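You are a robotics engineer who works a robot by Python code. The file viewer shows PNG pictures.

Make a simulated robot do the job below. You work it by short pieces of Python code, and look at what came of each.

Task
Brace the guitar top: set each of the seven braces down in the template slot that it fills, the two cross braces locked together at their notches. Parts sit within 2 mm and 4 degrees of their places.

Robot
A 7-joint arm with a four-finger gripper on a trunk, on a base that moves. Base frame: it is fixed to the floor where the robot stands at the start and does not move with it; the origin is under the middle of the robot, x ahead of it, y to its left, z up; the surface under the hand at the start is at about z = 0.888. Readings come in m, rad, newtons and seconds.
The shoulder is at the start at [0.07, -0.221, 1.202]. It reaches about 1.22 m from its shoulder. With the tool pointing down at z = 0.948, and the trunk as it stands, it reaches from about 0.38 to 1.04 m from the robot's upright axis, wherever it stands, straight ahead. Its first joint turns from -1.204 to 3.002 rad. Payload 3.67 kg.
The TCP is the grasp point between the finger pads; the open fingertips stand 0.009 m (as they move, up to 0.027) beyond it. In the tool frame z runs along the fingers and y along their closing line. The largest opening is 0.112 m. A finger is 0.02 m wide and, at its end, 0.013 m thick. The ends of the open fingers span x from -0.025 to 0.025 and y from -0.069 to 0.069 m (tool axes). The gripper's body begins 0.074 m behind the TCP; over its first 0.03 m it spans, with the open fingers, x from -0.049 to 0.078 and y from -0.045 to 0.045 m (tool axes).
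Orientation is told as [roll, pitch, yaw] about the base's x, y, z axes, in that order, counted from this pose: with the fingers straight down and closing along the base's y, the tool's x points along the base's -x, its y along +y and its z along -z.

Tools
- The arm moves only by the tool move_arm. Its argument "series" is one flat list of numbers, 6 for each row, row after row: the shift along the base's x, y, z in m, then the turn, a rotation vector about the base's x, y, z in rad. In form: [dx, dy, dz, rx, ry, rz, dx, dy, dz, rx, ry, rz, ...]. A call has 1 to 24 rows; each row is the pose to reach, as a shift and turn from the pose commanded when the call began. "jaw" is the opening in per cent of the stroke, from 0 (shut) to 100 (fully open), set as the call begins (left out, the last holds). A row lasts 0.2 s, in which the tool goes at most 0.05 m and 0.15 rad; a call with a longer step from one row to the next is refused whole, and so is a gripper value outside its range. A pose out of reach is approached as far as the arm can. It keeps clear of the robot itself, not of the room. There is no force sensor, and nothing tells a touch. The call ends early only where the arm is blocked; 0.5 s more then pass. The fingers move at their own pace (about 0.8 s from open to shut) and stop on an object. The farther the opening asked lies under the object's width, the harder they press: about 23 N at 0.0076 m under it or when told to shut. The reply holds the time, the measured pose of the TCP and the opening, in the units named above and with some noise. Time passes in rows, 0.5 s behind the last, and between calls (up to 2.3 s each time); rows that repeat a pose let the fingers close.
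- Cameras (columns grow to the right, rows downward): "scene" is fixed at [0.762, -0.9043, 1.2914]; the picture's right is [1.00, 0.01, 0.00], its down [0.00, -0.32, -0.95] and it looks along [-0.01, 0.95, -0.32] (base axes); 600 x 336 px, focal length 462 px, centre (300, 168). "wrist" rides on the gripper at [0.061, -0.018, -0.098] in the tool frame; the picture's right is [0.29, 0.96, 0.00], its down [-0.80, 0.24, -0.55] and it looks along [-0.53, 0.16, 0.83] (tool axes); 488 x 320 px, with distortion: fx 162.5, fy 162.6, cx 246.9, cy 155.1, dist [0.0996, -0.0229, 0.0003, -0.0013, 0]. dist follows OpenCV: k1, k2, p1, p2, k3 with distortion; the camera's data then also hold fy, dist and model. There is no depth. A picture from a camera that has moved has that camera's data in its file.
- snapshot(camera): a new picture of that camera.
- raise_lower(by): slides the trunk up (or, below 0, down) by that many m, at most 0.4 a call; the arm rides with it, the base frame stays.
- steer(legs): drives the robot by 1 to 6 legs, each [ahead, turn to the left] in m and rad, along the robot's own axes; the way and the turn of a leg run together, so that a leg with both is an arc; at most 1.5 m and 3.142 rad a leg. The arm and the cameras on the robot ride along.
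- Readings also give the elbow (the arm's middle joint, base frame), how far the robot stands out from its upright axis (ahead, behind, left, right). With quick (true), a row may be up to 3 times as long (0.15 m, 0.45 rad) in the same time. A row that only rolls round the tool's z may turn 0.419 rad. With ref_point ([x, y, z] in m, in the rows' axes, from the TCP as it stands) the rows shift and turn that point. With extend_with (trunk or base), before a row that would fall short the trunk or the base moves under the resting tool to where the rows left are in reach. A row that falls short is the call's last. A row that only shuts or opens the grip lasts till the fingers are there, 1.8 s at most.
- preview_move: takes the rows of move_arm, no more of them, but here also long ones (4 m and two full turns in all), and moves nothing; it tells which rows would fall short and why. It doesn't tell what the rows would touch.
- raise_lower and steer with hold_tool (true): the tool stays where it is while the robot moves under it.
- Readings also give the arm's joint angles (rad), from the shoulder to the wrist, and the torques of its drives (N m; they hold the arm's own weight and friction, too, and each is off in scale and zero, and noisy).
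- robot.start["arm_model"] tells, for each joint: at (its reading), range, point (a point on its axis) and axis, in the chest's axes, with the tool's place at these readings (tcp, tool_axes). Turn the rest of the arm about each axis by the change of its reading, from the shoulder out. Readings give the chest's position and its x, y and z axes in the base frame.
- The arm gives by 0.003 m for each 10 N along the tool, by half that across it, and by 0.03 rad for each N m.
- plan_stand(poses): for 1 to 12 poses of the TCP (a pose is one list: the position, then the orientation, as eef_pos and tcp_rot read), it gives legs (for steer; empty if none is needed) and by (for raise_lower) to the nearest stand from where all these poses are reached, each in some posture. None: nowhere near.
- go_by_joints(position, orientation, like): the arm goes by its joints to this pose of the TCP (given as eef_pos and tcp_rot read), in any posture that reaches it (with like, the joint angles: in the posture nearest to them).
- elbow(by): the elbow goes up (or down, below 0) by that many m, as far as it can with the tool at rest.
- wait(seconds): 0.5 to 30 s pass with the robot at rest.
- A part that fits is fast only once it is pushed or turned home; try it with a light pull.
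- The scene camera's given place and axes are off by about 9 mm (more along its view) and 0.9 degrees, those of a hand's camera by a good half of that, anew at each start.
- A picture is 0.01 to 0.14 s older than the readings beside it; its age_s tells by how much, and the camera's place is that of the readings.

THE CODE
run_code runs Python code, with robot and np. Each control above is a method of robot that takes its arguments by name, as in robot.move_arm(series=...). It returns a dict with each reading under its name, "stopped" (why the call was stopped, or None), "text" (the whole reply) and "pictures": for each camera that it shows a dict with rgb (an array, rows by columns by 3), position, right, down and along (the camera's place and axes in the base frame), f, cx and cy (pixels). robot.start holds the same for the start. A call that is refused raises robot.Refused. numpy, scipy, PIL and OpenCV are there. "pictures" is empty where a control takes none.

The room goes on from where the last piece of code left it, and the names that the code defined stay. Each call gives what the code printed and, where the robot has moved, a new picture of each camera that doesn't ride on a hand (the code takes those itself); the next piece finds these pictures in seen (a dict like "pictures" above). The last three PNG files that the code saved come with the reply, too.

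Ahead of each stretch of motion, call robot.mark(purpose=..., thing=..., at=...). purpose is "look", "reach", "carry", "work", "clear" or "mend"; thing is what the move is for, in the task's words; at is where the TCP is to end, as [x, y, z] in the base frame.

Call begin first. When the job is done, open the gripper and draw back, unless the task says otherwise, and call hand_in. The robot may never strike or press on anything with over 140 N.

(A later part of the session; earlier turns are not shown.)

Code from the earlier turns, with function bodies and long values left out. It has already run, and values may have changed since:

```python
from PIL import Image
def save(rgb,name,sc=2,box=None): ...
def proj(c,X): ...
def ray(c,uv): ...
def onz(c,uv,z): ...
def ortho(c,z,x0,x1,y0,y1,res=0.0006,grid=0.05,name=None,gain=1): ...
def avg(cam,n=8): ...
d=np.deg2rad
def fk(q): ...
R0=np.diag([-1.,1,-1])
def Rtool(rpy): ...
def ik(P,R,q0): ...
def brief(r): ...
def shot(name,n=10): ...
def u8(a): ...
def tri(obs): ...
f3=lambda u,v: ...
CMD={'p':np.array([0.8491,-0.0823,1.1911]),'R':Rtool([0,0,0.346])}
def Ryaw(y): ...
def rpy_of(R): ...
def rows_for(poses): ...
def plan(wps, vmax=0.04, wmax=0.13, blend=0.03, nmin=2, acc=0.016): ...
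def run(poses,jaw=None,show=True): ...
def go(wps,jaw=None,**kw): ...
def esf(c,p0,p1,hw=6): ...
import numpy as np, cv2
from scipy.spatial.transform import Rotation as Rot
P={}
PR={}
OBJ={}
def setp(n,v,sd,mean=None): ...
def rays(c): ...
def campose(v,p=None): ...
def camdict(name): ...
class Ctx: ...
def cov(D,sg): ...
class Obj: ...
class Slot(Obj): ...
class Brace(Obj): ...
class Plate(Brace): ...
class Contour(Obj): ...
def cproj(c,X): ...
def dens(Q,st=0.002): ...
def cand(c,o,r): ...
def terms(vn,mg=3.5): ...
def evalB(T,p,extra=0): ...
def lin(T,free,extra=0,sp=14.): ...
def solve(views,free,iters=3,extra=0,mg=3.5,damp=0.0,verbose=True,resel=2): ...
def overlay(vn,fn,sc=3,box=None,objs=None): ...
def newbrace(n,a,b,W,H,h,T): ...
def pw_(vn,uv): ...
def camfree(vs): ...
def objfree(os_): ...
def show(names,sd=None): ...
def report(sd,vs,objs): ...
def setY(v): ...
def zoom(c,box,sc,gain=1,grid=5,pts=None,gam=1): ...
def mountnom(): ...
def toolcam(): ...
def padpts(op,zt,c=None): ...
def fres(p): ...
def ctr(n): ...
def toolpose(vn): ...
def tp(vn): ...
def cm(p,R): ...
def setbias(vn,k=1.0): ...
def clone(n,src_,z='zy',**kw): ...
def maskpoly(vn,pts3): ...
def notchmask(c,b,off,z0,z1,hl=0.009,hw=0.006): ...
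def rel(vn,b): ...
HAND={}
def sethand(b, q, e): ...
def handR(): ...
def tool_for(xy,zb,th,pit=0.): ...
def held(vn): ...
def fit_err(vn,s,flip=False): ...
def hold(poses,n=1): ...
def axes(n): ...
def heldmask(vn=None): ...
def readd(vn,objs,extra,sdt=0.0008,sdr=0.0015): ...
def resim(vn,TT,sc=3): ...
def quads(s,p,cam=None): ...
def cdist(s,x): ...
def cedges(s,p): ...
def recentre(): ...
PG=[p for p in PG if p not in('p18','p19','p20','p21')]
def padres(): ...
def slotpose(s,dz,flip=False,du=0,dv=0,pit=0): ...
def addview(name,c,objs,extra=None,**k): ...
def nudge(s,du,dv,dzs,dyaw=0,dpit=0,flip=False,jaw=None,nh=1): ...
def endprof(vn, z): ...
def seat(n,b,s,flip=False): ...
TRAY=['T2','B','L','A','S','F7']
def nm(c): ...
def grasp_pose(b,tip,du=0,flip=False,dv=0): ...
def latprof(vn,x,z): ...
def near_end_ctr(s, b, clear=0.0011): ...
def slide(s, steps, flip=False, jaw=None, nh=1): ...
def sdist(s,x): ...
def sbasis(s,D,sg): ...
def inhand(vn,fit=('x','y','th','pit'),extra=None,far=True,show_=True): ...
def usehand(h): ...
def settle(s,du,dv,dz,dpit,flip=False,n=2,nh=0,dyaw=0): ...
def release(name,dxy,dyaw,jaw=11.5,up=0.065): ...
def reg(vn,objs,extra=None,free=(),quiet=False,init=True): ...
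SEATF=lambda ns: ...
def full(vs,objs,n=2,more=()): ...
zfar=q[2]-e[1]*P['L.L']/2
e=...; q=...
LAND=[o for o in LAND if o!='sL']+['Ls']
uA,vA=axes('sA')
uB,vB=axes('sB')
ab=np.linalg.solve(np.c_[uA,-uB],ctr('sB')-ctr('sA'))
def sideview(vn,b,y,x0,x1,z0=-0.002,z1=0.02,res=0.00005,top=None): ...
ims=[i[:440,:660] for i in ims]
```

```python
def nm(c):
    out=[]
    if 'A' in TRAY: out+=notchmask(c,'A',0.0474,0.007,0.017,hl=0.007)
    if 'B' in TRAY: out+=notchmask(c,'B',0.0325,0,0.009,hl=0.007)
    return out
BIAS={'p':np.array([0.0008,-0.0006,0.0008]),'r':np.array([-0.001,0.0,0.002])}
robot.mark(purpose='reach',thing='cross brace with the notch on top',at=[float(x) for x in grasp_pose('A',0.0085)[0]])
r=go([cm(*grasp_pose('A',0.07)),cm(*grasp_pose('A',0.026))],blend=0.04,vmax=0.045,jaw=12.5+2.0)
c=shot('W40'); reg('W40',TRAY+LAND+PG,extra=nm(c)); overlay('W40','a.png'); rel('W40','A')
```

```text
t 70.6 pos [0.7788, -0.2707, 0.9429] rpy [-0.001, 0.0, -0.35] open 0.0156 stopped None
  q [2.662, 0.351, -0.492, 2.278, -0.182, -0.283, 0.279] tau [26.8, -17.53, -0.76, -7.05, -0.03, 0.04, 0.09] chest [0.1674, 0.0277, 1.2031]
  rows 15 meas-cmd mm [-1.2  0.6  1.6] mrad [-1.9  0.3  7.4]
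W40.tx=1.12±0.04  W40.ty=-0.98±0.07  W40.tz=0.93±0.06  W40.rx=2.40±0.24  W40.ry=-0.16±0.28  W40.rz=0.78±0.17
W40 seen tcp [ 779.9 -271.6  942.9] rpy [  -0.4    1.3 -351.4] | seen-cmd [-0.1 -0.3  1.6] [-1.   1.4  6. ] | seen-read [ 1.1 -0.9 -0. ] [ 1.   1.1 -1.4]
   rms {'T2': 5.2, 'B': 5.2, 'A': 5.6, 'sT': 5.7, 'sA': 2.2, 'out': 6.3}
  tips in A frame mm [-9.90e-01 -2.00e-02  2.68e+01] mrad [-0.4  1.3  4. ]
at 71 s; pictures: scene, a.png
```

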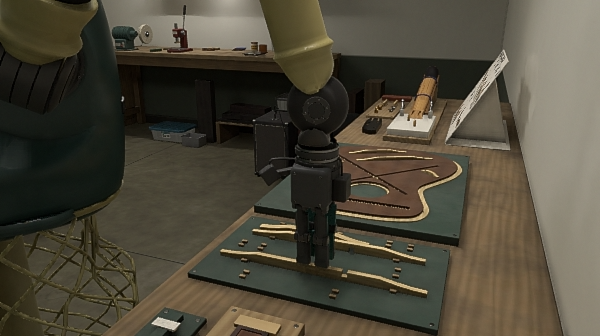

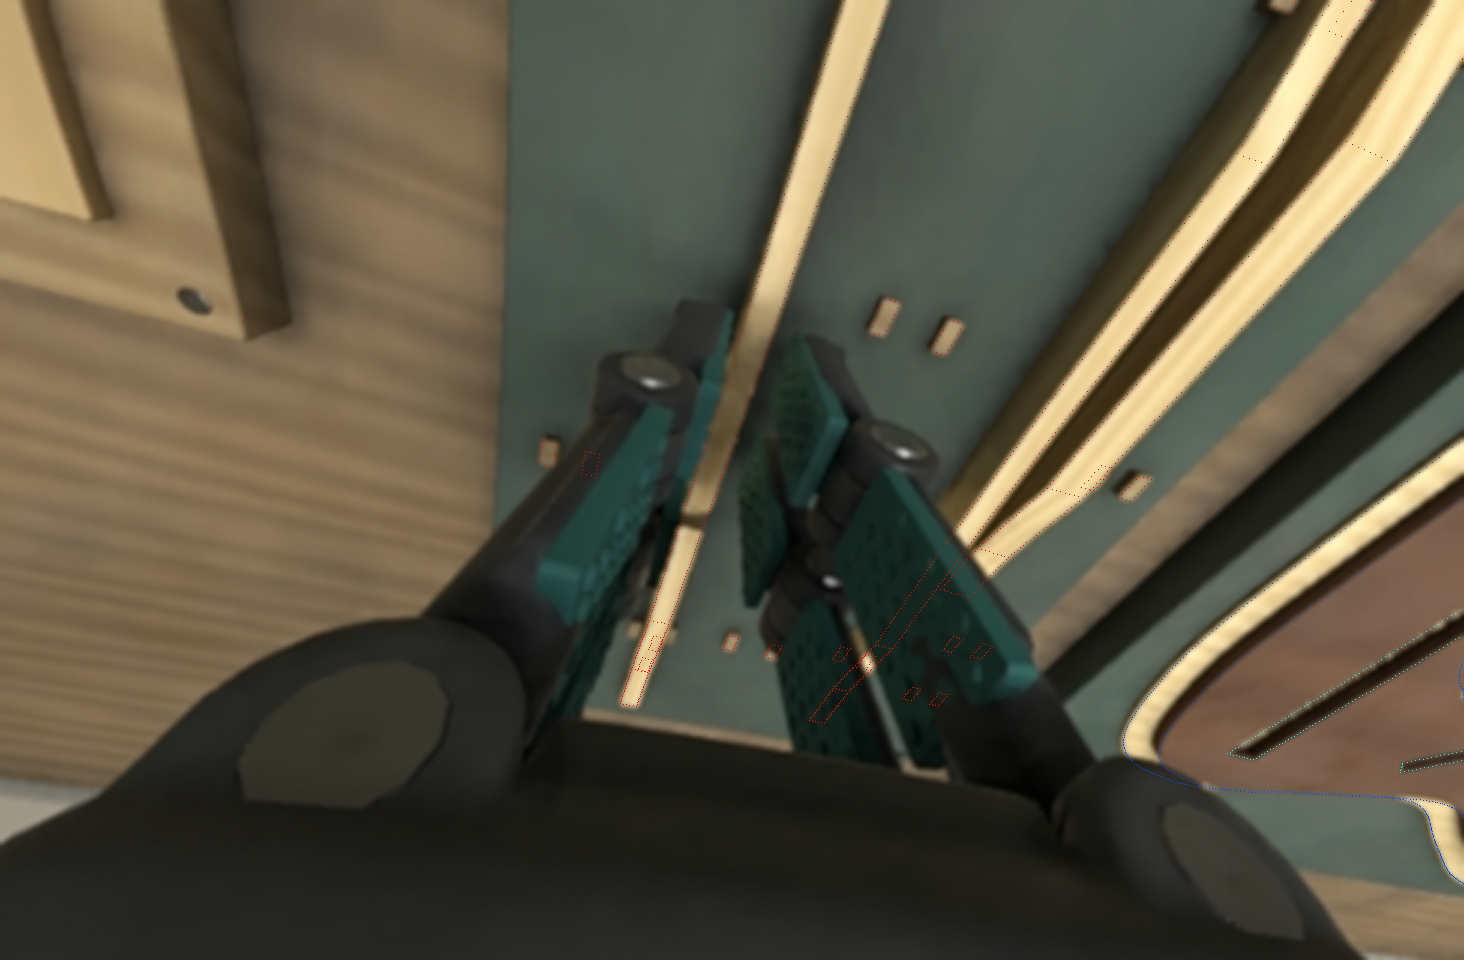

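```python
setbias('W40'); BIAS['p'][2]-=0.0005; BIAS['r'][2]-=0.003; BIAS['p'][0]+=0.0005
r=go([cm(*grasp_pose('A',0.017)),cm(*grasp_pose('A',0.009))],acc=0.007,blend=0.004)
r=run([(CMD['p'],CMD['R'])],jaw=0)
HM=[np.array([(243,112),(277,0),(303,0),(266,112)]),np.array([(229,170),(243,170),(216,246),(202,246)])]
TRAY.remove('A'); c=shot('W41'); reg('W41',TRAY+LAND+PG,extra=nm(c)+HM); q,e=rel('W41','A'); sethand('A',q,e)
NA=[[(220,172),(245,172),(245,190),(220,190)]]
h=inhand('W41',fit=('y','th'),extra=NA)
```

```text
t 71.8 pos [0.7806, -0.271, 0.9244] rpy [0.0, -0.001, -0.354] open 0.0156 stopped None
  q [2.621, 0.363, -0.482, 2.272, -0.18, -0.25, 0.283] tau [27.28, -16.32, -0.57, -6.82, -0.13, -0.05, 0.0] chest [0.1678, 0.0279, 1.203]
  rows 3 meas-cmd mm [0.2 0.6 0.4] mrad [-1.3  0.5  4.4]
t 72.4 pos [0.7811, -0.2702, 0.9248] rpy [-0.001, 0.001, -0.359] open 0.0077 stopped None
  q [2.623, 0.363, -0.482, 2.272, -0.178, -0.251, 0.284] tau [27.02, -16.97, -0.29, -6.83, -0.03, -0.02, 0.07] chest [0.1678, 0.028, 1.2031]
  rows 1 meas-cmd mm [0.7 1.4 0.8] mrad [-1.5  2.7 -0.6]
W41.tx=0.91±0.06  W41.ty=-0.01±0.09  W41.tz=-0.27±0.08  W41.rx=-0.35±0.39  W41.ry=-1.22±0.40  W41.rz=0.41±0.34
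W41 seen tcp [ 780.7 -271.4  926. ] rpy [   0.    -0.9 -358.8] | seen-cmd [0.3 0.2 2. ] [-1.3  0.5 -0.4] | seen-read [-0.4 -1.2  1.2] [ 0.3 -2.2  0.2]
   rms {'T2': 5.1, 'B': 5.5, 'sT': 2.5, 'sA': 2.3, 'out': 5.6}
  tips in A frame mm [-0.23  0.45  9.88] mrad [ 0.  -0.9 -3.4]
held.y=-0.23±0.01  held.th=1.07±0.21
at 72 s; pictures: scene, h1.png, h2.png, h.png
```

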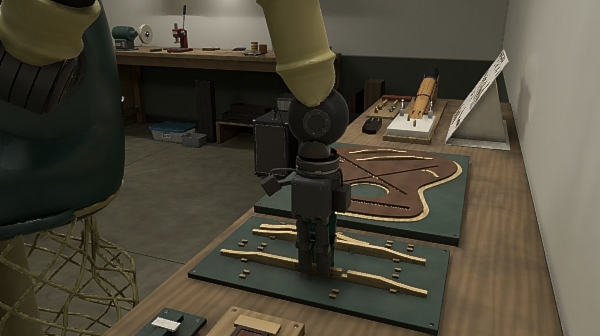

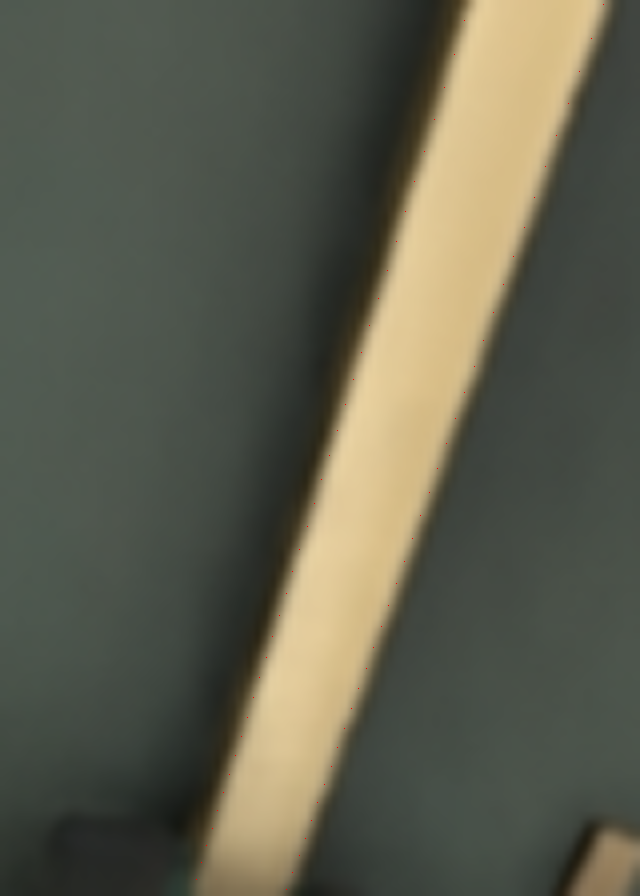

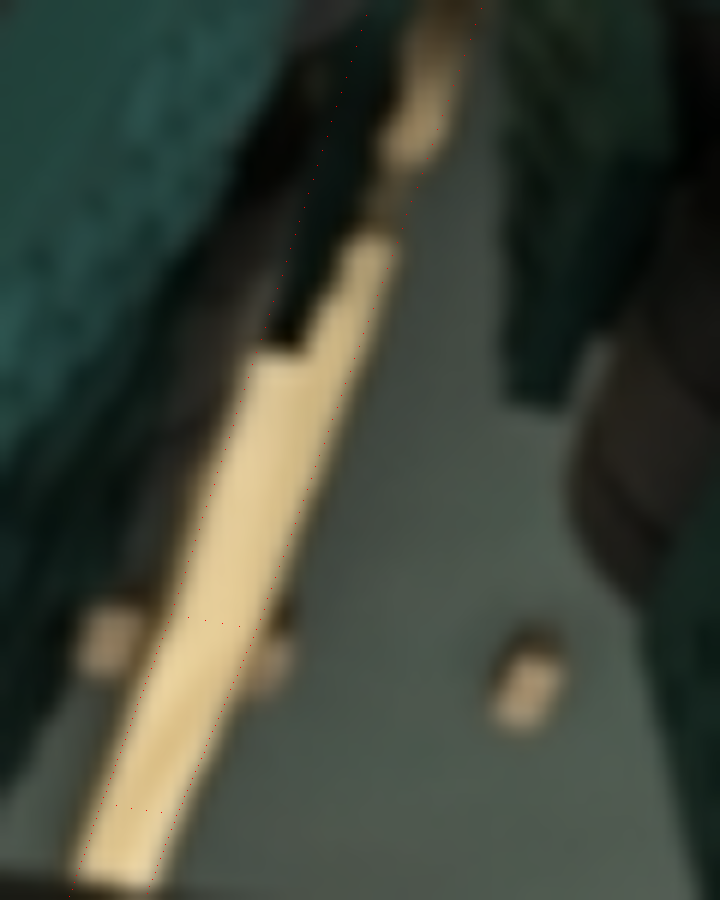

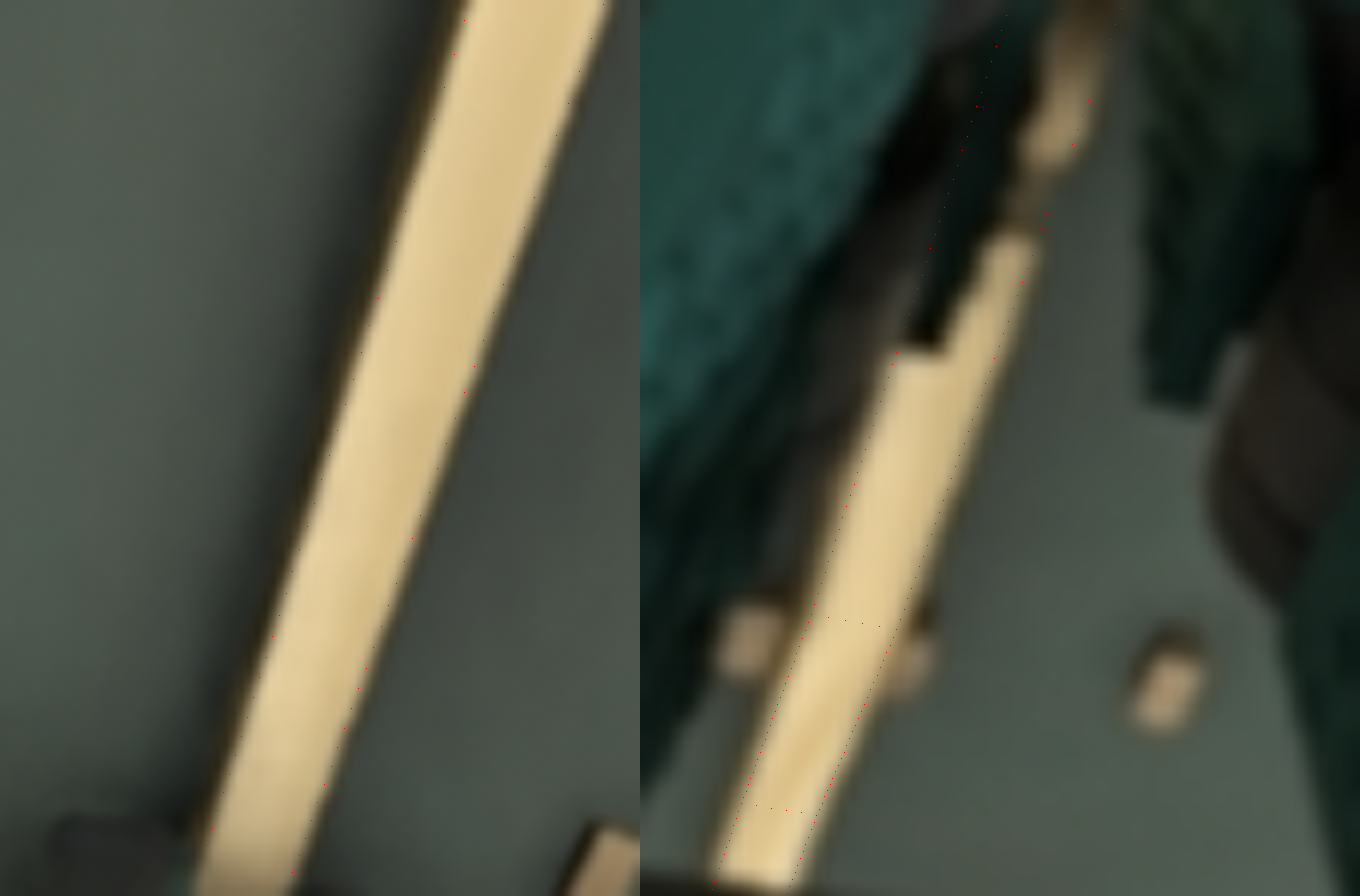

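```python
usehand(h)
robot.mark(purpose='carry',thing='cross brace with the notch on top',at=[float(x) for x in slotpose('sA',-P['dslot'])[0]])
BIAS={'p':np.array([0.001,-0.0007,0.0017]),'r':np.array([0.001,0.001,0.003])}; al=-0.012
poses=plan([(CMD['p']+[0,0,0.07],CMD['R']),cm(*slotpose('sA',0.058,du=0.0008,pit=al)),cm(*slotpose('sA',0.0055,du=0.0008,pit=al))],blend=0.035,vmax=0.042,acc=0.012)
print(len(poses),robot.preview_move(series=rows_for(poses))['text']); r=run(hold(poses))
c=shot('W42'); OBJ['F3s'].passive=True; reg('W42',LAND,extra=heldmask()); overlay('W42','a.png'); h=inhand('W42',fit=('y','th'),show_=False,extra=NA); usehand(h); q,e=fit_err('W42','sA')
```

```text
17 every row is in reach
t 76.3 pos [0.9129, 0.18, 0.9473] rpy [0.001, -0.012, -1.145] open 0.0077 stopped None
  q [2.377, -0.237, 0.009, 1.768, 0.264, -0.613, 1.449] tau [42.82, 8.48, -4.44, -11.4, -0.16, 0.01, 0.06] chest [0.1677, 0.0282, 1.2031]
  rows 18 meas-cmd mm [2.  0.7 0.9] mrad [ 2.3  0.5 -1.3]
W42.tx=-0.23±0.04  W42.ty=0.29±0.05  W42.tz=0.37±0.02  W42.rx=-0.29±0.27  W42.ry=3.04±0.17  W42.rz=-1.10±0.12
W42 seen tcp [912.9 179.6 948.2] rpy [ 1.1000e+00 -1.2700e+01 -1.1454e+03] | seen-cmd [2.  0.4 1.7] [ 1.7  0.1 -1.7] | seen-read [ 0.  -0.4  0.9] [-0.6 -0.4 -0.4]
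   rms {'sT': 6.2, 'sA': 1.6, 'sB': 4.3, 'out': 7.3, 'hole': 3.9, 'Ss': 4.9, 'Ls': 6.1}
held.y=-0.34±0.02  held.th=-0.30±0.23
  A foot in sA frame mm [0.22 1.25 5.52] mrad [  1.1 -11.8  -6.1] ends y [2.29 0.2 ] z [3.49 7.55]
at 76 s; pictures: scene, a.png
```

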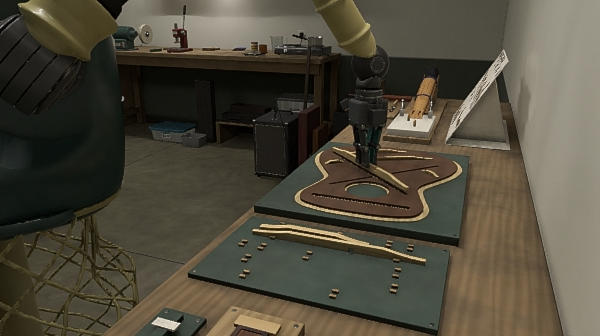

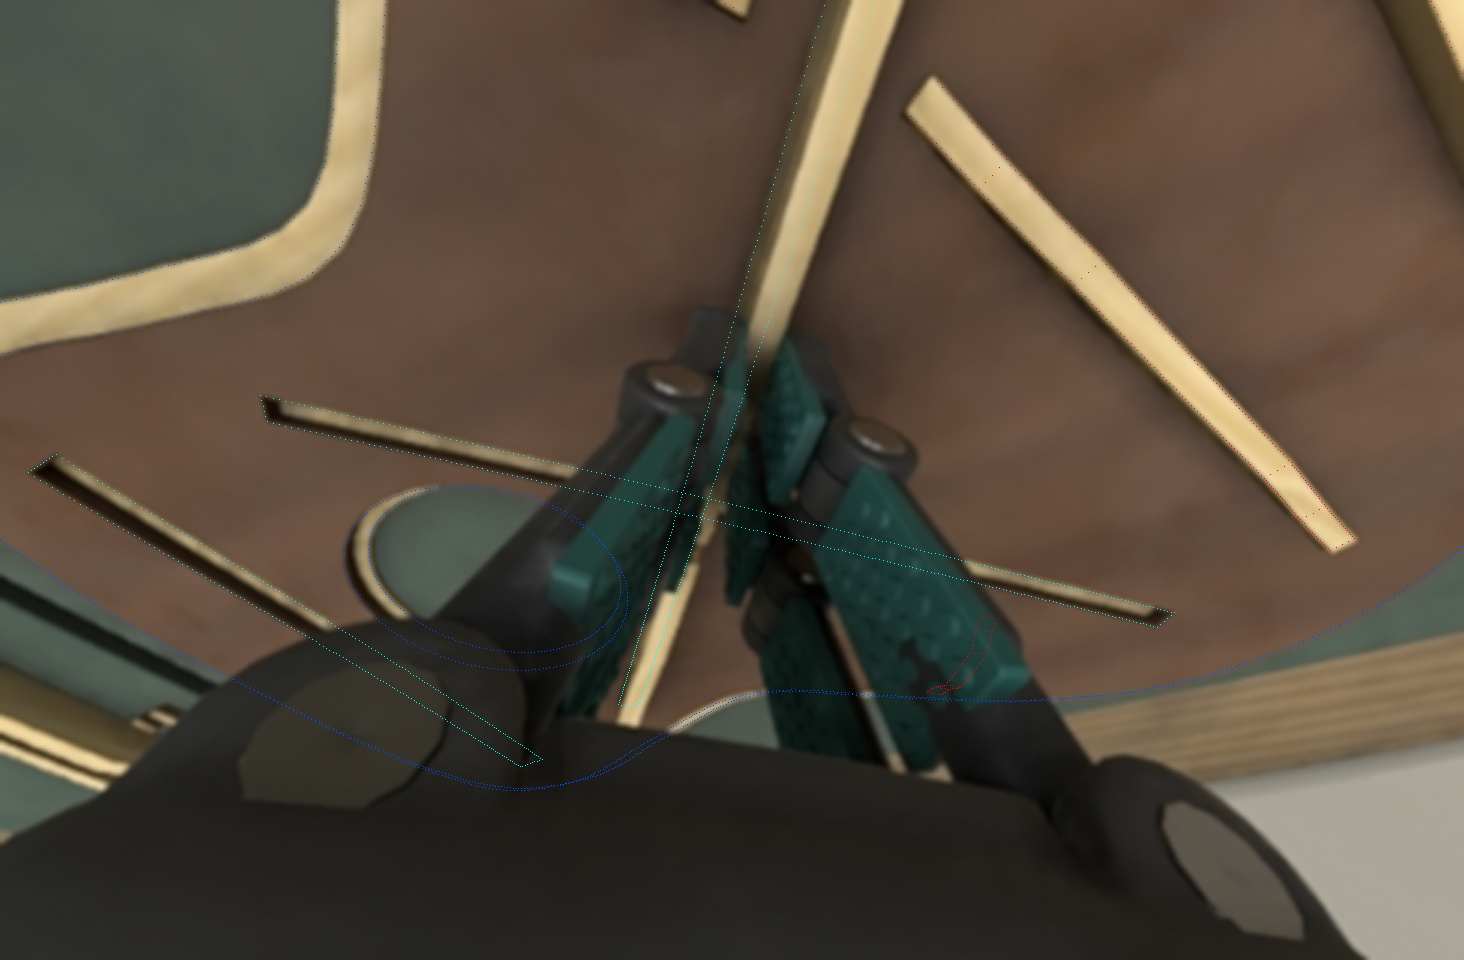

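```python
r=nudge('sA',0.0006,-0.0011,[-0.001,-0.002],dyaw=0.0015)
c=shot('W43'); reg('W43',LAND,extra=heldmask()); h=inhand('W43',fit=('y','th'),show_=False,extra=NA); q,e=fit_err('W43','sA')
```

```text
t 77.0 pos [0.9114, 0.1793, 0.9444] rpy [-0.001, -0.015, -1.147] open 0.0077 stopped None
  q [2.375, -0.236, 0.009, 1.773, 0.265, -0.607, 1.445] tau [42.21, 8.06, -4.48, -12.37, -0.09, -0.01, 0.11] chest [0.1677, 0.0284, 1.2031]
  rows 3 meas-cmd mm [ 1.2  1.  -0. ] mrad [-1.3  1.1 -4.8]
W43.tx=-0.90±0.04  W43.ty=1.67±0.06  W43.tz=-0.93±0.02  W43.rx=0.04±0.31  W43.ry=3.61±0.18  W43.rz=-0.96±0.14
W43 seen tcp [911.4 177.6 946.3] rpy [ 1.0000e+00 -1.2600e+01 -1.1446e+03] | seen-cmd [ 1.2 -0.6  1.9] [ 1.7  0.3 -2.4] | seen-read [-0.  -1.7  1.9] [ 3.  -0.8  2.4]
   rms {'sT': 7.2, 'sA': 1.1, 'sB': 4.2, 'out': 7.4, 'hole': 5.0, 'Ss': 4.3, 'Ls': 6.0}
held.y=-0.34±0.02  held.th=-0.44±0.22
  A foot in sA frame mm [ 1.4  -0.98  3.67] mrad [  1.  -11.7  -5.3] ends y [-0.07 -1.88] z [1.66 5.68]
at 77 s; pictures: scene
```

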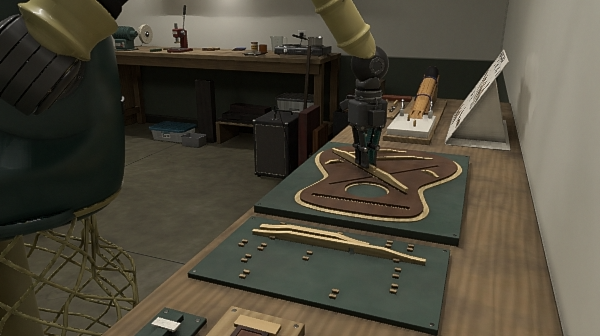

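```python
r=slide('sA',[(0,0.0001,-0.0018),(0,0.0001,-0.0036)])
c=shot('W44'); reg('W44',LAND,extra=heldmask()); h=inhand('W44',fit=('y','th'),show_=False,extra=NA); q,e=fit_err('W44','sA')
```

```text
t 77.8 pos [0.9113, 0.1783, 0.9422] rpy [-0.001, -0.011, -1.144] open 0.0077 stopped None
  q [2.37, -0.236, 0.009, 1.772, 0.265, -0.602, 1.443] tau [42.59, 7.75, -5.05, -12.45, -0.11, 0.06, 0.14] chest [0.1677, 0.0284, 1.2031]
  rows 3 meas-cmd mm [ 1.  -0.   1.4] mrad [ 2.3  2.7 -1.8]
W44.tx=-0.90±0.04  W44.ty=0.75±0.06  W44.tz=-0.71±0.02  W44.rx=0.67±0.30  W44.ry=3.30±0.17  W44.rz=1.07±0.14
W44 seen tcp [911.5 177.6 942.7] rpy [ 8.0000e-01 -1.1700e+01 -1.1434e+03] | seen-cmd [ 1.2 -0.7  1.9] [ 2.4  0.8 -1.2] | seen-read [ 0.2 -0.7  0.5] [ 0.1 -1.9  0.6]
   rms {'sT': 7.1, 'sB': 4.2, 'out': 7.6, 'hole': 4.5, 'Ss': 4.2, 'Ls': 5.9}
held.y=-0.34±0.02  held.th=-0.12±0.22
  A foot in sA frame mm [ 1.42 -0.9   0.12] mrad [  0.8 -10.8  -4.1] ends y [-0.2 -1.6] z [-1.74  1.98]
at 78 s; pictures: scene
```

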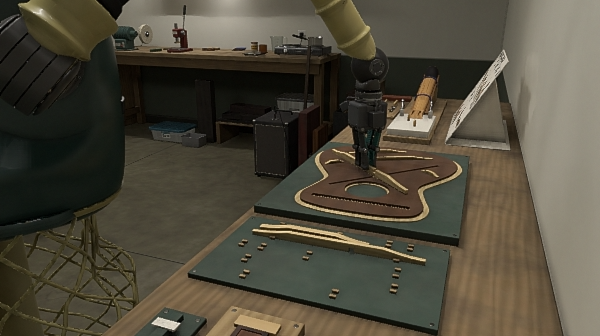

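```python
def steps(s,rows,flip=False,nh=1):
    # rows of (along, across, up, yaw, pitch) of the held brace's foot, from the commanded pose
    u_,v_=axes(s)
    if flip: u_,v_=-u_,-v_
    o=CMD['R']@R0.T@HAND['o']; poses=[]
    for a,b,z,y,p in rows:
        dR=Rot.from_rotvec(np.r_[v_*p,y]).as_matrix(); poses.append((CMD['p']+np.r_[a*u_+b*v_,z]+o-dR@o,dR@CMD['R']))
    return run(hold(poses,nh))
r=steps('sA',[(-0.0012,0.0008,0,0.002,0),(-0.0017,0.001,-0.0008,0.003,0),(-0.0017,0.001,-0.0022,0.003,0),(-0.0017,0.001,-0.0036,0.003,0)])
c=shot('W45'); reg('W45',LAND,extra=heldmask()); h=inhand('W45',fit=('y','th'),show_=False,extra=NA); q,e=fit_err('W45','sA')
```

```text
t 78.9 pos [0.9106, 0.1799, 0.9395] rpy [-0.005, -0.014, -1.141] open 0.0077 stopped None
  q [2.363, -0.237, 0.01, 1.766, 0.264, -0.604, 1.443] tau [42.55, 7.43, -3.42, -12.88, 0.25, 0.62, 0.18] chest [0.1677, 0.028, 1.2031]
  rows 5 meas-cmd mm [ 0.1 -0.4  2.3] mrad [-2.1  5.1 -1.9]
W45.tx=-0.87±0.04  W45.ty=0.05±0.06  W45.tz=0.62±0.02  W45.rx=0.56±0.30  W45.ry=3.17±0.17  W45.rz=0.73±0.14
W45 seen tcp [911.6 179.4 939.5] rpy [   -1.2   -11.6 -1139.4] | seen-cmd [ 1.1 -0.9  2.3] [ 1.8  2.6 -0.2] | seen-read [ 1.  -0.5  0. ] [ 3.8 -2.5  1.7]
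   rms {'sT': 7.2, 'sB': 4.7, 'out': 7.6, 'hole': 5.2, 'Ss': 4.2, 'Ls': 6.2}
held.y=-0.35±0.01  held.th=0.44±0.21
  A foot in sA frame mm [-0.15 -0.09 -3.12] mrad [ -1.2 -10.6  -0. ] ends y [-0.08 -0.09] z [-4.95 -1.29]
at 79 s; pictures: scene
```

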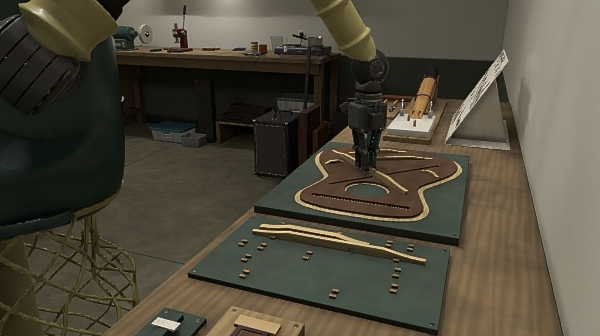

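```python
r=settle('sA',0.0005,-0.0002,-(P['dslot']+q[2])-0.0001,-e[1]+0.001,n=3,nh=1)
c=shot('W46'); reg('W46',LAND,extra=heldmask()); h=inhand('W46',fit=('y','th','pit'),show_=False,extra=NA); q,e=fit_err('W46','sA')
h=inhand('W42',fit=('y','th','pit'),show_=False,extra=NA); overlay('W46','a.png')
```

```text
t 79.8 pos [0.9111, 0.1796, 0.9359] rpy [0.0, -0.001, -1.141] open 0.0077 stopped None
  q [2.36, -0.225, 0.014, 1.77, 0.267, -0.592, 1.435] tau [41.76, 8.42, -3.03, -12.13, 0.05, 0.42, 0.05] chest [0.1676, 0.0281, 1.2031]
  rows 4 meas-cmd mm [0.4 0.2 1.5] mrad [ 1.3  1.1 -1.8]
W46.tx=0.28±0.04  W46.ty=1.41±0.06  W46.tz=-0.71±0.02  W46.rx=0.48±0.31  W46.ry=2.04±0.16  W46.rz=-0.49±0.13
W46 seen tcp [911.7 178.9 936.6] rpy [ 2.8000e+00 -2.0000e-01 -1.1381e+03] | seen-cmd [ 1.  -0.4  2.3] [ 3.2 -1.   1.1] | seen-read [ 0.6 -0.7  0.7] [ 1.9 -2.2  2.9]
   rms {'sT': 5.8, 'sB': 4.4, 'out': 7.6, 'hole': 7.3, 'Ss': 3.9, 'Ls': 6.2}
held.y=-0.33±0.02  held.th=-1.09±0.53  held.pit=-1.75±2.82
  A foot in sA frame mm [-0.09 -0.09 -6.01] mrad [2.8 0.8 1.2] ends y [-0.29  0.11] z [-5.88 -6.14]
held.y=-0.34±0.02  held.th=-0.88±0.59  held.pit=-2.43±3.07
at 80 s; pictures: scene, a.png
```

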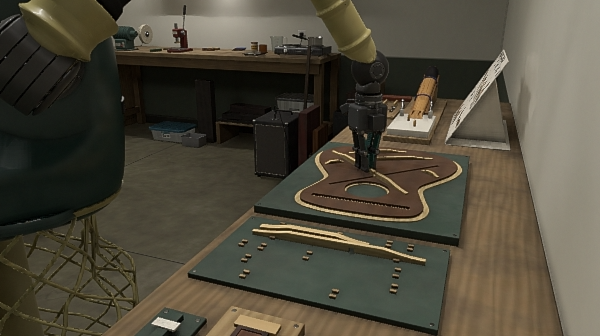

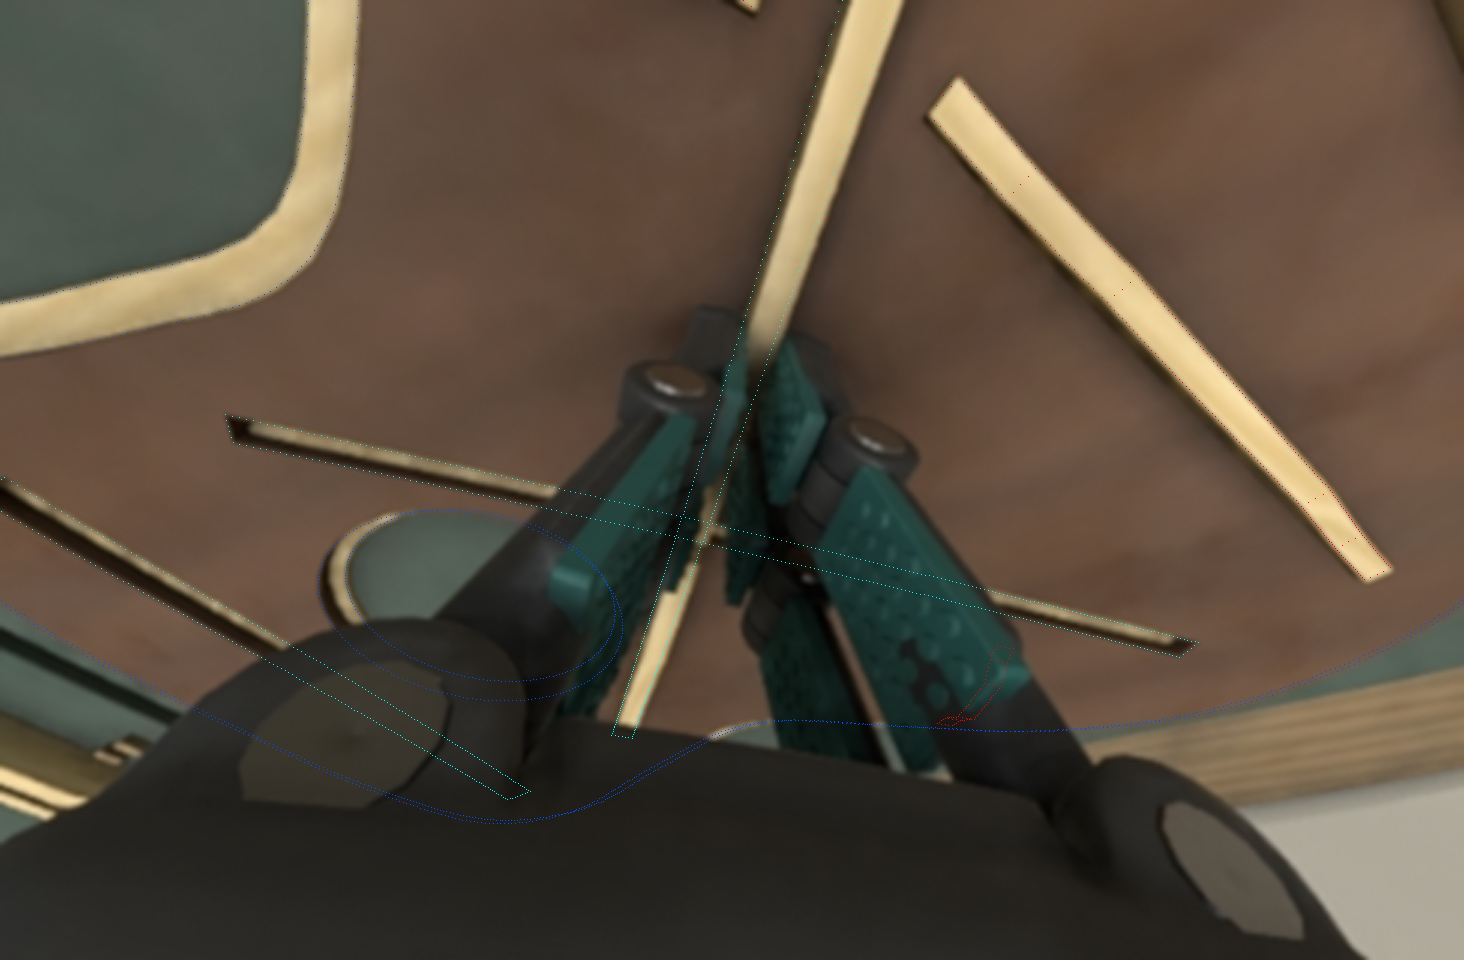

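```python
r=release('cross brace with the notch on top',(-0.012,-0.045),0.08,jaw=13)
c=shot('W47'); seat('As','A','sA'); LAND=[o for o in LAND if o!='sA']+['As']; PR['As.z']=(P['As.z'],0.0003)
def nmA(c): return notchmask(c,'As',0.0474,0.007,0.017,hl=0.007)
reg('W47',['T2','B']+LAND,extra=nmA(c),free=SEATF(['As'])); overlay('W47','a.png'); show(['sA.x','sA.y','sA.th'])
uB,vB=axes('sB'); pB=np.r_[ctr('sB')-0.07*uB,0.945]
for yw in(-155.4,-162,-170,-180):
    poses=[(CMD['p']+(pB-CMD['p'])*k,Ryaw(rpy_of(CMD['R'])[2]*(1-k)+d(yw)*k)) for k in np.linspace(0.1,1,10)]
    print(yw,robot.preview_move(series=rows_for(poses))['text'])
print(r['text'])
```

```text
t 82.1 pos [0.8999, 0.1348, 0.9987] rpy [0.0, 0.004, -1.061] open 0.0143 stopped None
  q [2.489, -0.155, 0.012, 1.857, 0.202, -0.635, 1.351] tau [39.04, 4.95, -4.06, -12.48, -0.06, -0.06, 0.09] chest [0.168, 0.0283, 1.2025]
  rows 6 meas-cmd mm [ 1.2  0.4 -0.7] mrad [ 3.5  2.  -1.8]
W47.tx=-1.52±0.04  W47.ty=1.34±0.05  W47.tz=-0.82±0.01  W47.rx=0.57±0.19  W47.ry=1.41±0.10  W47.rz=1.09±0.10  As.x=911.97±8.44  As.y=178.64±18.13  As.th=-1135.30±0.55  As.z=899.75±0.27
W47 seen tcp [ 900.2  134.4 1000.9] rpy [ 7.0000e-01  3.5000e+00 -1.0606e+03] | seen-cmd [1.5 0.1 1.6] [ 3.4  1.  -1.4] | seen-read [ 0.3 -0.4  2.2] [-0.1 -0.9  0.4]
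   rms {'T2': 5.6, 'B': 5.8, 'sT': 5.3, 'sB': 4.7, 'out': 7.3, 'hole': 4.3, 'F7s': 4.1, 'Ss': 5.9, 'Ls': 5.5, 'As': 4.6}
sA.x=911.69  sA.y=178.57  sA.th=-1139.63
-155.4 every row is in reach
-162 every row is in reach
-170 every row is in reach
-180 would fall short: row 10 (row 10: the arm would meet the robot's body; short by 0.004 m and 0.157 rad; another posture of the arm reaches the last pose; with extend_with the robot looks for a place from which the rows are in reach)
time_s: 82.1
eef_pos: [0.8999, 0.1348, 0.9987]
tcp_rot: [0.0, 0.004, -1.061]
opening: 0.0143
joint angles: [2.489, -0.155, 0.012, 1.857, 0.202, -0.635, 1.351]
joint torques: [39.04, 4.95, -4.06, -12.48, -0.06, -0.06, 0.09]
elbow: [0.6038, 0.0372, 1.5859]
joints allow a turn about the tool's z of: [0.524, -5.411]
trunk travel left (down, up): [-0.65, 0.19]
robot x, y, heading: [0.1687, 0.0272, 0.343]
stands out: [0.783, 0.28, 0.3, 0.3]
chest position: [0.168, 0.0283, 1.2025]
chest axes: [[0.94, 0.3411, -0.0004], [-0.3411, 0.94, 0.0003], [0.0005, -0.0001, 1.0]]
at 82 s; pictures: scene, a.png
```

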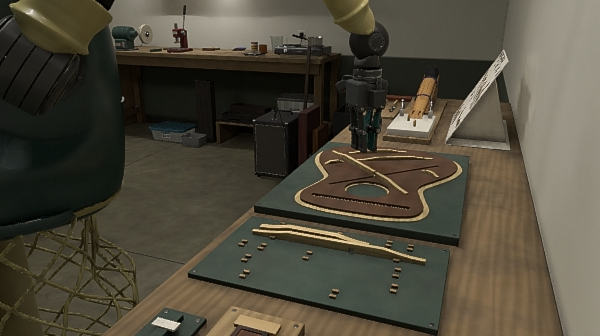

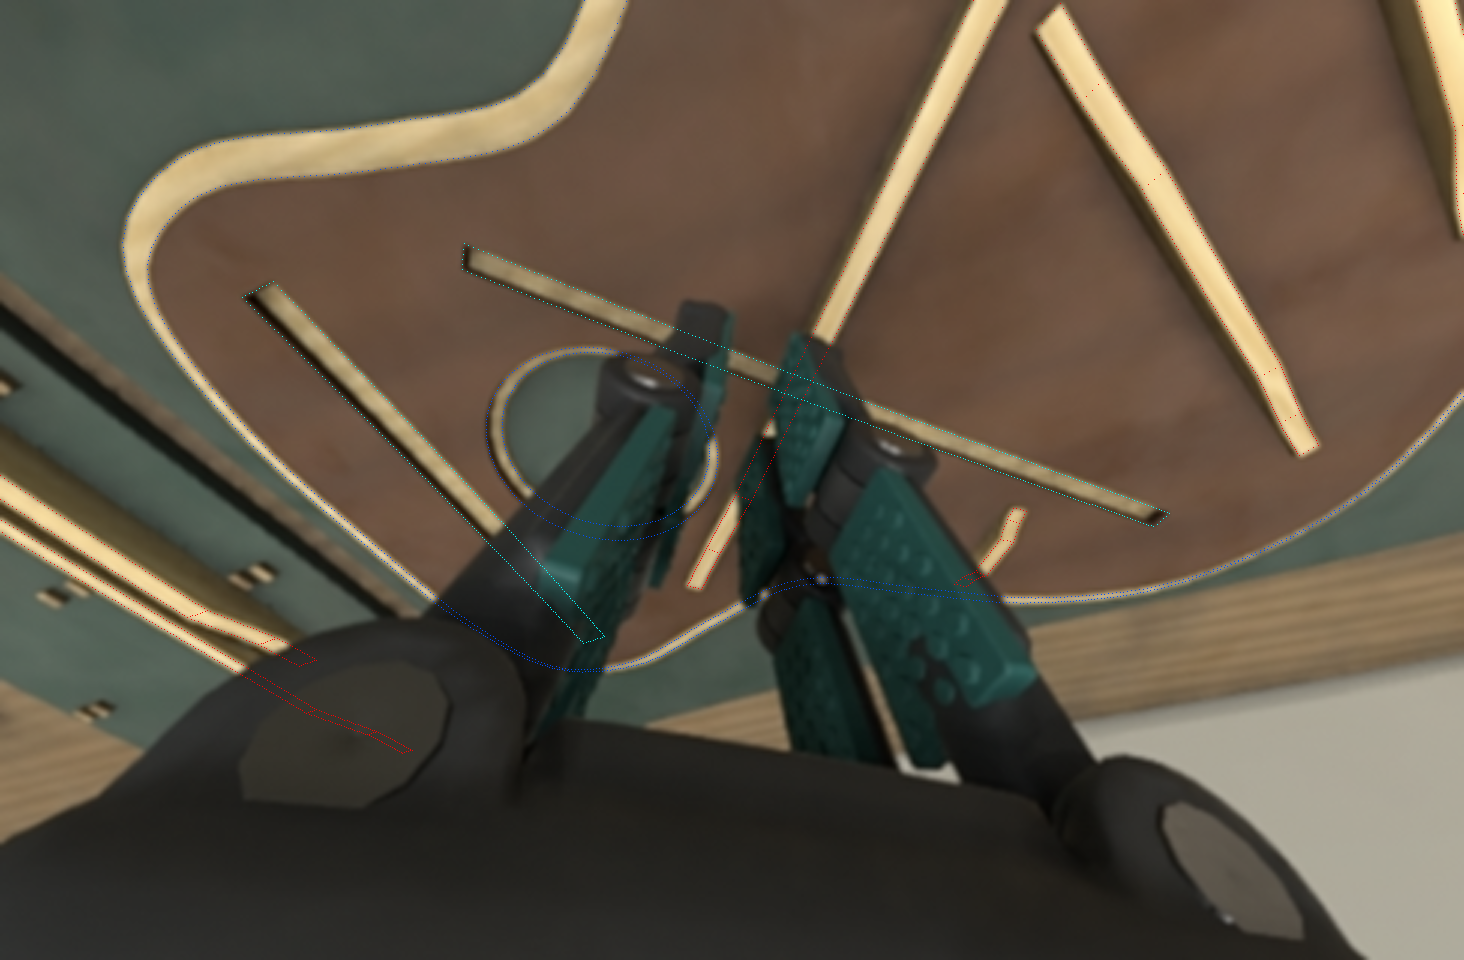

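```python
y0=rpy_of(CMD['R'])[2]
print('pure turn',robot.preview_move(series=rows_for([(CMD['p'],Ryaw(y0-d(10)*k)) for k in range(1,12)]))['text'])
uBb,_=axes('B'); gB=np.r_[ctr('B')+0.07*uBb,0.926]; up=np.array([0,0,0.07])
def way(yg,yp,n1=4,n2=13):
    out=[(CMD['p']+(gB+up-CMD['p'])*k,Ryaw(y0+(yg-y0)*k)) for k in np.linspace(1/n1,1,n1)]+[(gB,Ryaw(yg)),(gB+up,Ryaw(yg))]
    out+=[(gB+up+(pB+[0,0,0.05]-gB-up)*k,Ryaw(yg+(yp-yg)*k)) for k in np.linspace(1/n2,1,n2)]+[(pB,Ryaw(yp)),(pB-[0,0,0.01],Ryaw(yp))]
    return out
for yg,yp,n1,n2 in((-19.9,-155.4,4,13),(-19.9,-162,4,13),(-19.9,-168,4,13),(160.1,24.6,10,8),(166,24.6,10,8)):
    try: print(yg,yp,robot.preview_move(series=rows_for(way(d(yg),d(yp),n1,n2)))['text'])
    except Exception as ex: print(yg,yp,'refused',ex)
```

```text
pure turn would fall short: row 11 (row 11: the arm would meet the robot's body; short by 0.0 m and 0.087 rad; another posture of the arm reaches the last pose; with extend_with the robot looks for a place from which the rows are in reach)
-19.9 -155.4 every row is in reach
-19.9 -162 every row is in reach
-19.9 -168 every row is in reach
160.1 24.6 would fall short: row 14, 15 (row 14: the arm would meet the robot's body; short by 0.029 m and 0.209 rad; another posture of the arm reaches the last pose; with extend_with the robot looks for a place from which the rows are in reach)
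166 24.6 would fall short: row 8, 9, 14, 15 (row 8: the arm would meet the robot's body; short by 0.002 m and 0.384 rad; another posture of the arm reaches the last pose; with extend_with the robot looks for a place from which the rows are in reach)
at 82 s; pictures: scene
```

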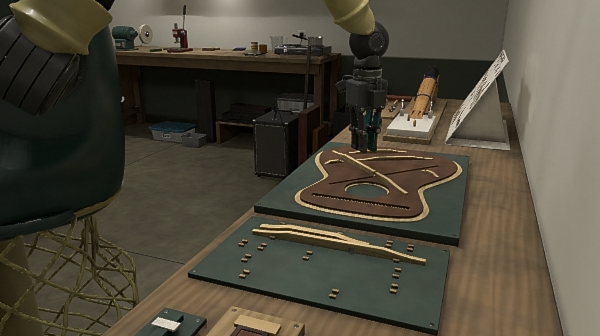

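```python
OBJ['As'].passive=False
for k in('x','y','th'): P['As.'+k]=P['sA.'+k]
P['As.th']+=0.0012; P['As.z']=P['zt']-P['dslot']
DUB=0.072
BIAS={'p':np.array([0.0006,-0.0003,0.0016]),'r':np.array([-0.001,0.0,0.001])}
robot.mark(purpose='reach',thing='cross brace with the notch underneath',at=[float(x) for x in grasp_pose('B',0.0104,du=DUB)[0]])
r=go([cm(*grasp_pose('B',0.07,du=DUB)),cm(*grasp_pose('B',0.026,du=DUB))],blend=0.04,vmax=0.045,acc=0.014)
c=shot('W48'); reg('W48',TRAY+LAND+PG,extra=nm(c)+nmA(c)); overlay('W48','a.png'); rel('W48','B'); rel('W48','T2')
```

```text
t 84.9 pos [0.8818, -0.2133, 0.9397] rpy [0.001, 0.003, -0.346] open 0.0143 stopped None
  q [2.566, 0.387, -0.288, 2.063, -0.358, -0.44, 0.565] tau [32.68, -16.05, 1.43, -9.26, 0.06, 0.02, 0.15] chest [0.1686, 0.0279, 1.2009]
  rows 12 meas-cmd mm [ 0.8 -0.8 -0.8] mrad [1.  2.5 1.5]
W48.tx=-0.63±0.02  W48.ty=0.98±0.04  W48.tz=-0.97±0.03  W48.rx=0.80±0.23  W48.ry=-1.50±0.14  W48.rz=0.76±0.12
W48 seen tcp [ 882.1 -212.9  941.6] rpy [  -1.4    2.8 -347.3] | seen-cmd [ 1.1 -0.4  1.2] [-1.4  3.1  0.2] | seen-read [0.3 0.4 1.9] [-2.3  0.7 -1.3]
   rms {'T2': 6.8, 'B': 6.2, 'sT': 4.9, 'out': 9.1, 'As': 10.0}
  tips in B frame mm [7.244e+01 5.000e-02 2.556e+01] mrad [-1.4  2.8 -0.8]
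  tips in T2 frame mm [119.99 -18.95  25.56] mrad [-1.4  2.8 16.9]
at 85 s; pictures: scene, a.png
```

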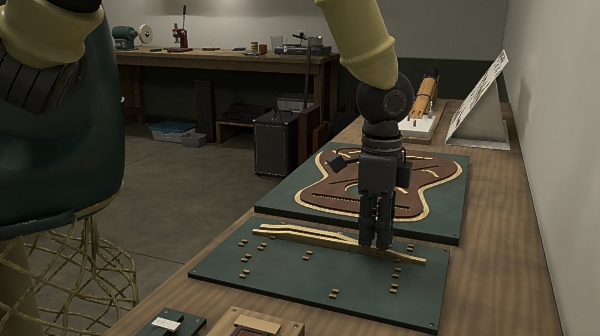

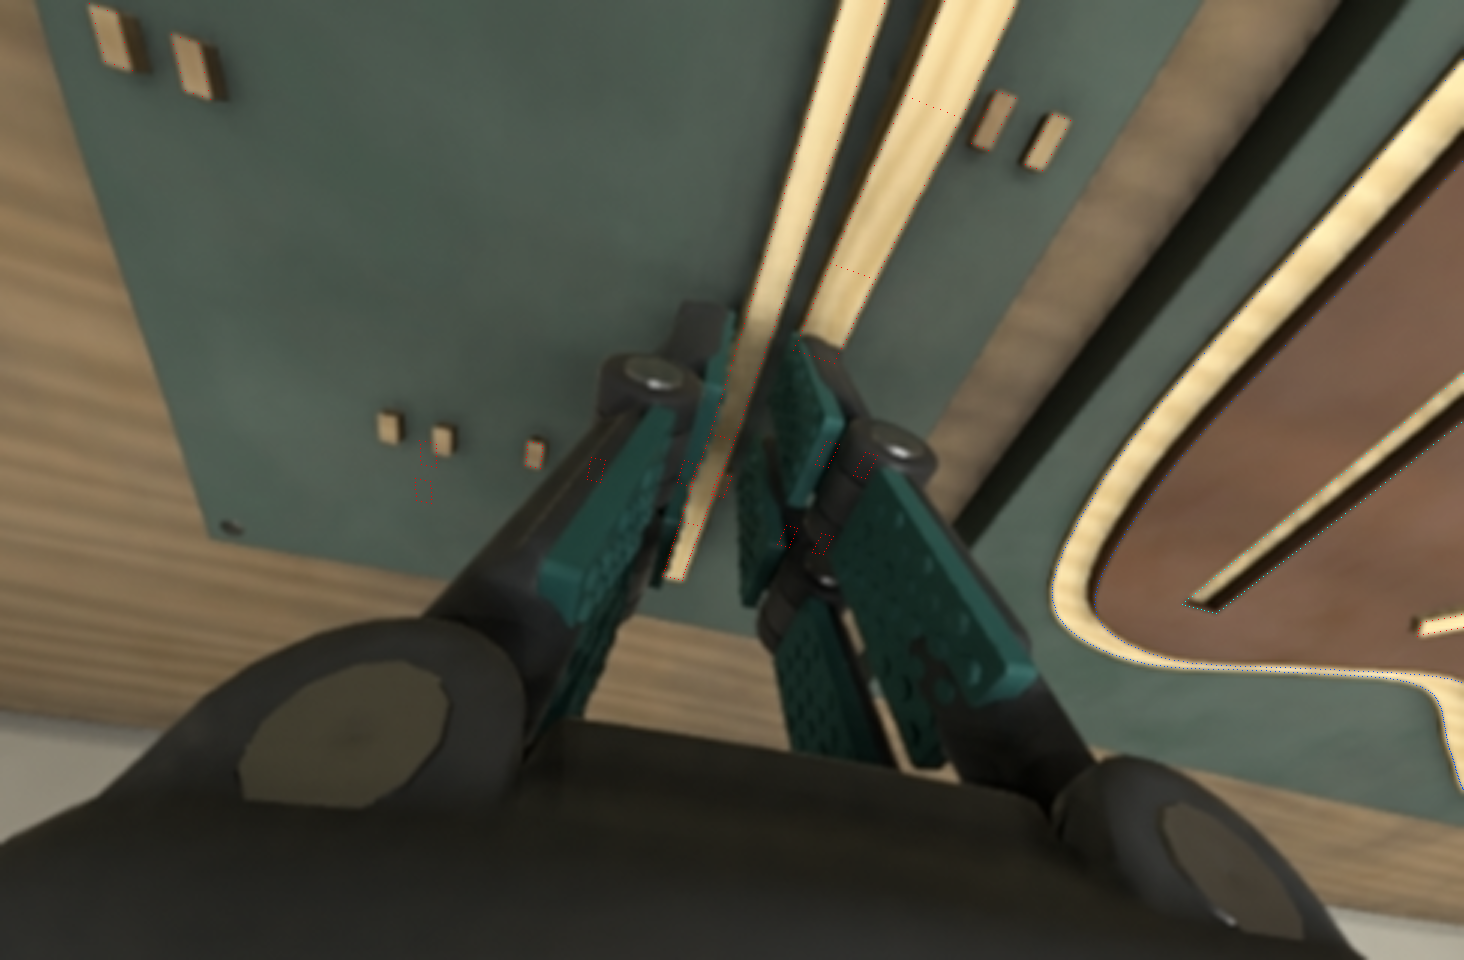

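```python
r=run([(CMD['p']+[0,0,z],CMD['R']) for z in(-0.005,-0.0115,-0.0149)])
r=run([(CMD['p'],CMD['R'])],jaw=0)
TRAY.remove('B'); c=shot('W49'); reg('W49',TRAY+LAND+PG,extra=nmA(c)+HM); q,e=rel('W49','B'); sethand('B',q,e)
h=inhand('W49',fit=('y','th'),extra=[[(266,100),(300,0),(330,0),(290,110)]])
```

```text
t 85.9 pos [0.8827, -0.212, 0.9259] rpy [0.001, 0.003, -0.346] open 0.0143 stopped None
  q [2.538, 0.389, -0.286, 2.059, -0.358, -0.415, 0.565] tau [33.69, -15.13, 1.36, -8.81, -0.07, -0.13, 0.04] chest [0.1688, 0.0279, 1.2009]
  rows 3 meas-cmd mm [1.7 0.5 0.3] mrad [1.  2.5 1.5]
t 86.6 pos [0.8822, -0.2121, 0.9259] rpy [0.001, 0.003, -0.346] open 0.0082 stopped None
  q [2.539, 0.389, -0.286, 2.061, -0.358, -0.415, 0.565] tau [33.53, -15.61, 1.9, -8.56, 0.03, 0.06, 0.09] chest [0.1687, 0.0279, 1.2009]
  rows 1 meas-cmd mm [1.2 0.4 0.3] mrad [1.  2.5 1.5]
W49.tx=0.10±0.03  W49.ty=-0.30±0.04  W49.tz=0.04±0.02  W49.rx=0.27±0.28  W49.ry=-0.95±0.16  W49.rz=0.18±0.13
W49 seen tcp [ 882.1 -212.5  926.7] rpy [  -1.8    2.  -348.3] | seen-cmd [1.1 0.  1.2] [-2.   2.4 -0.8] | seen-read [-0.1 -0.4  0.8] [-3.  -0.  -2.3]
   rms {'T2': 7.0, 'sT': 4.6, 'out': 7.5, 'As': 1.7}
  tips in B frame mm [72.31  0.44 10.66] mrad [-1.8  2.  -1.8]
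held.y=-0.30±0.01  held.th=2.78±0.46
at 87 s; pictures: scene, h1.png, h2.png, h.png
```

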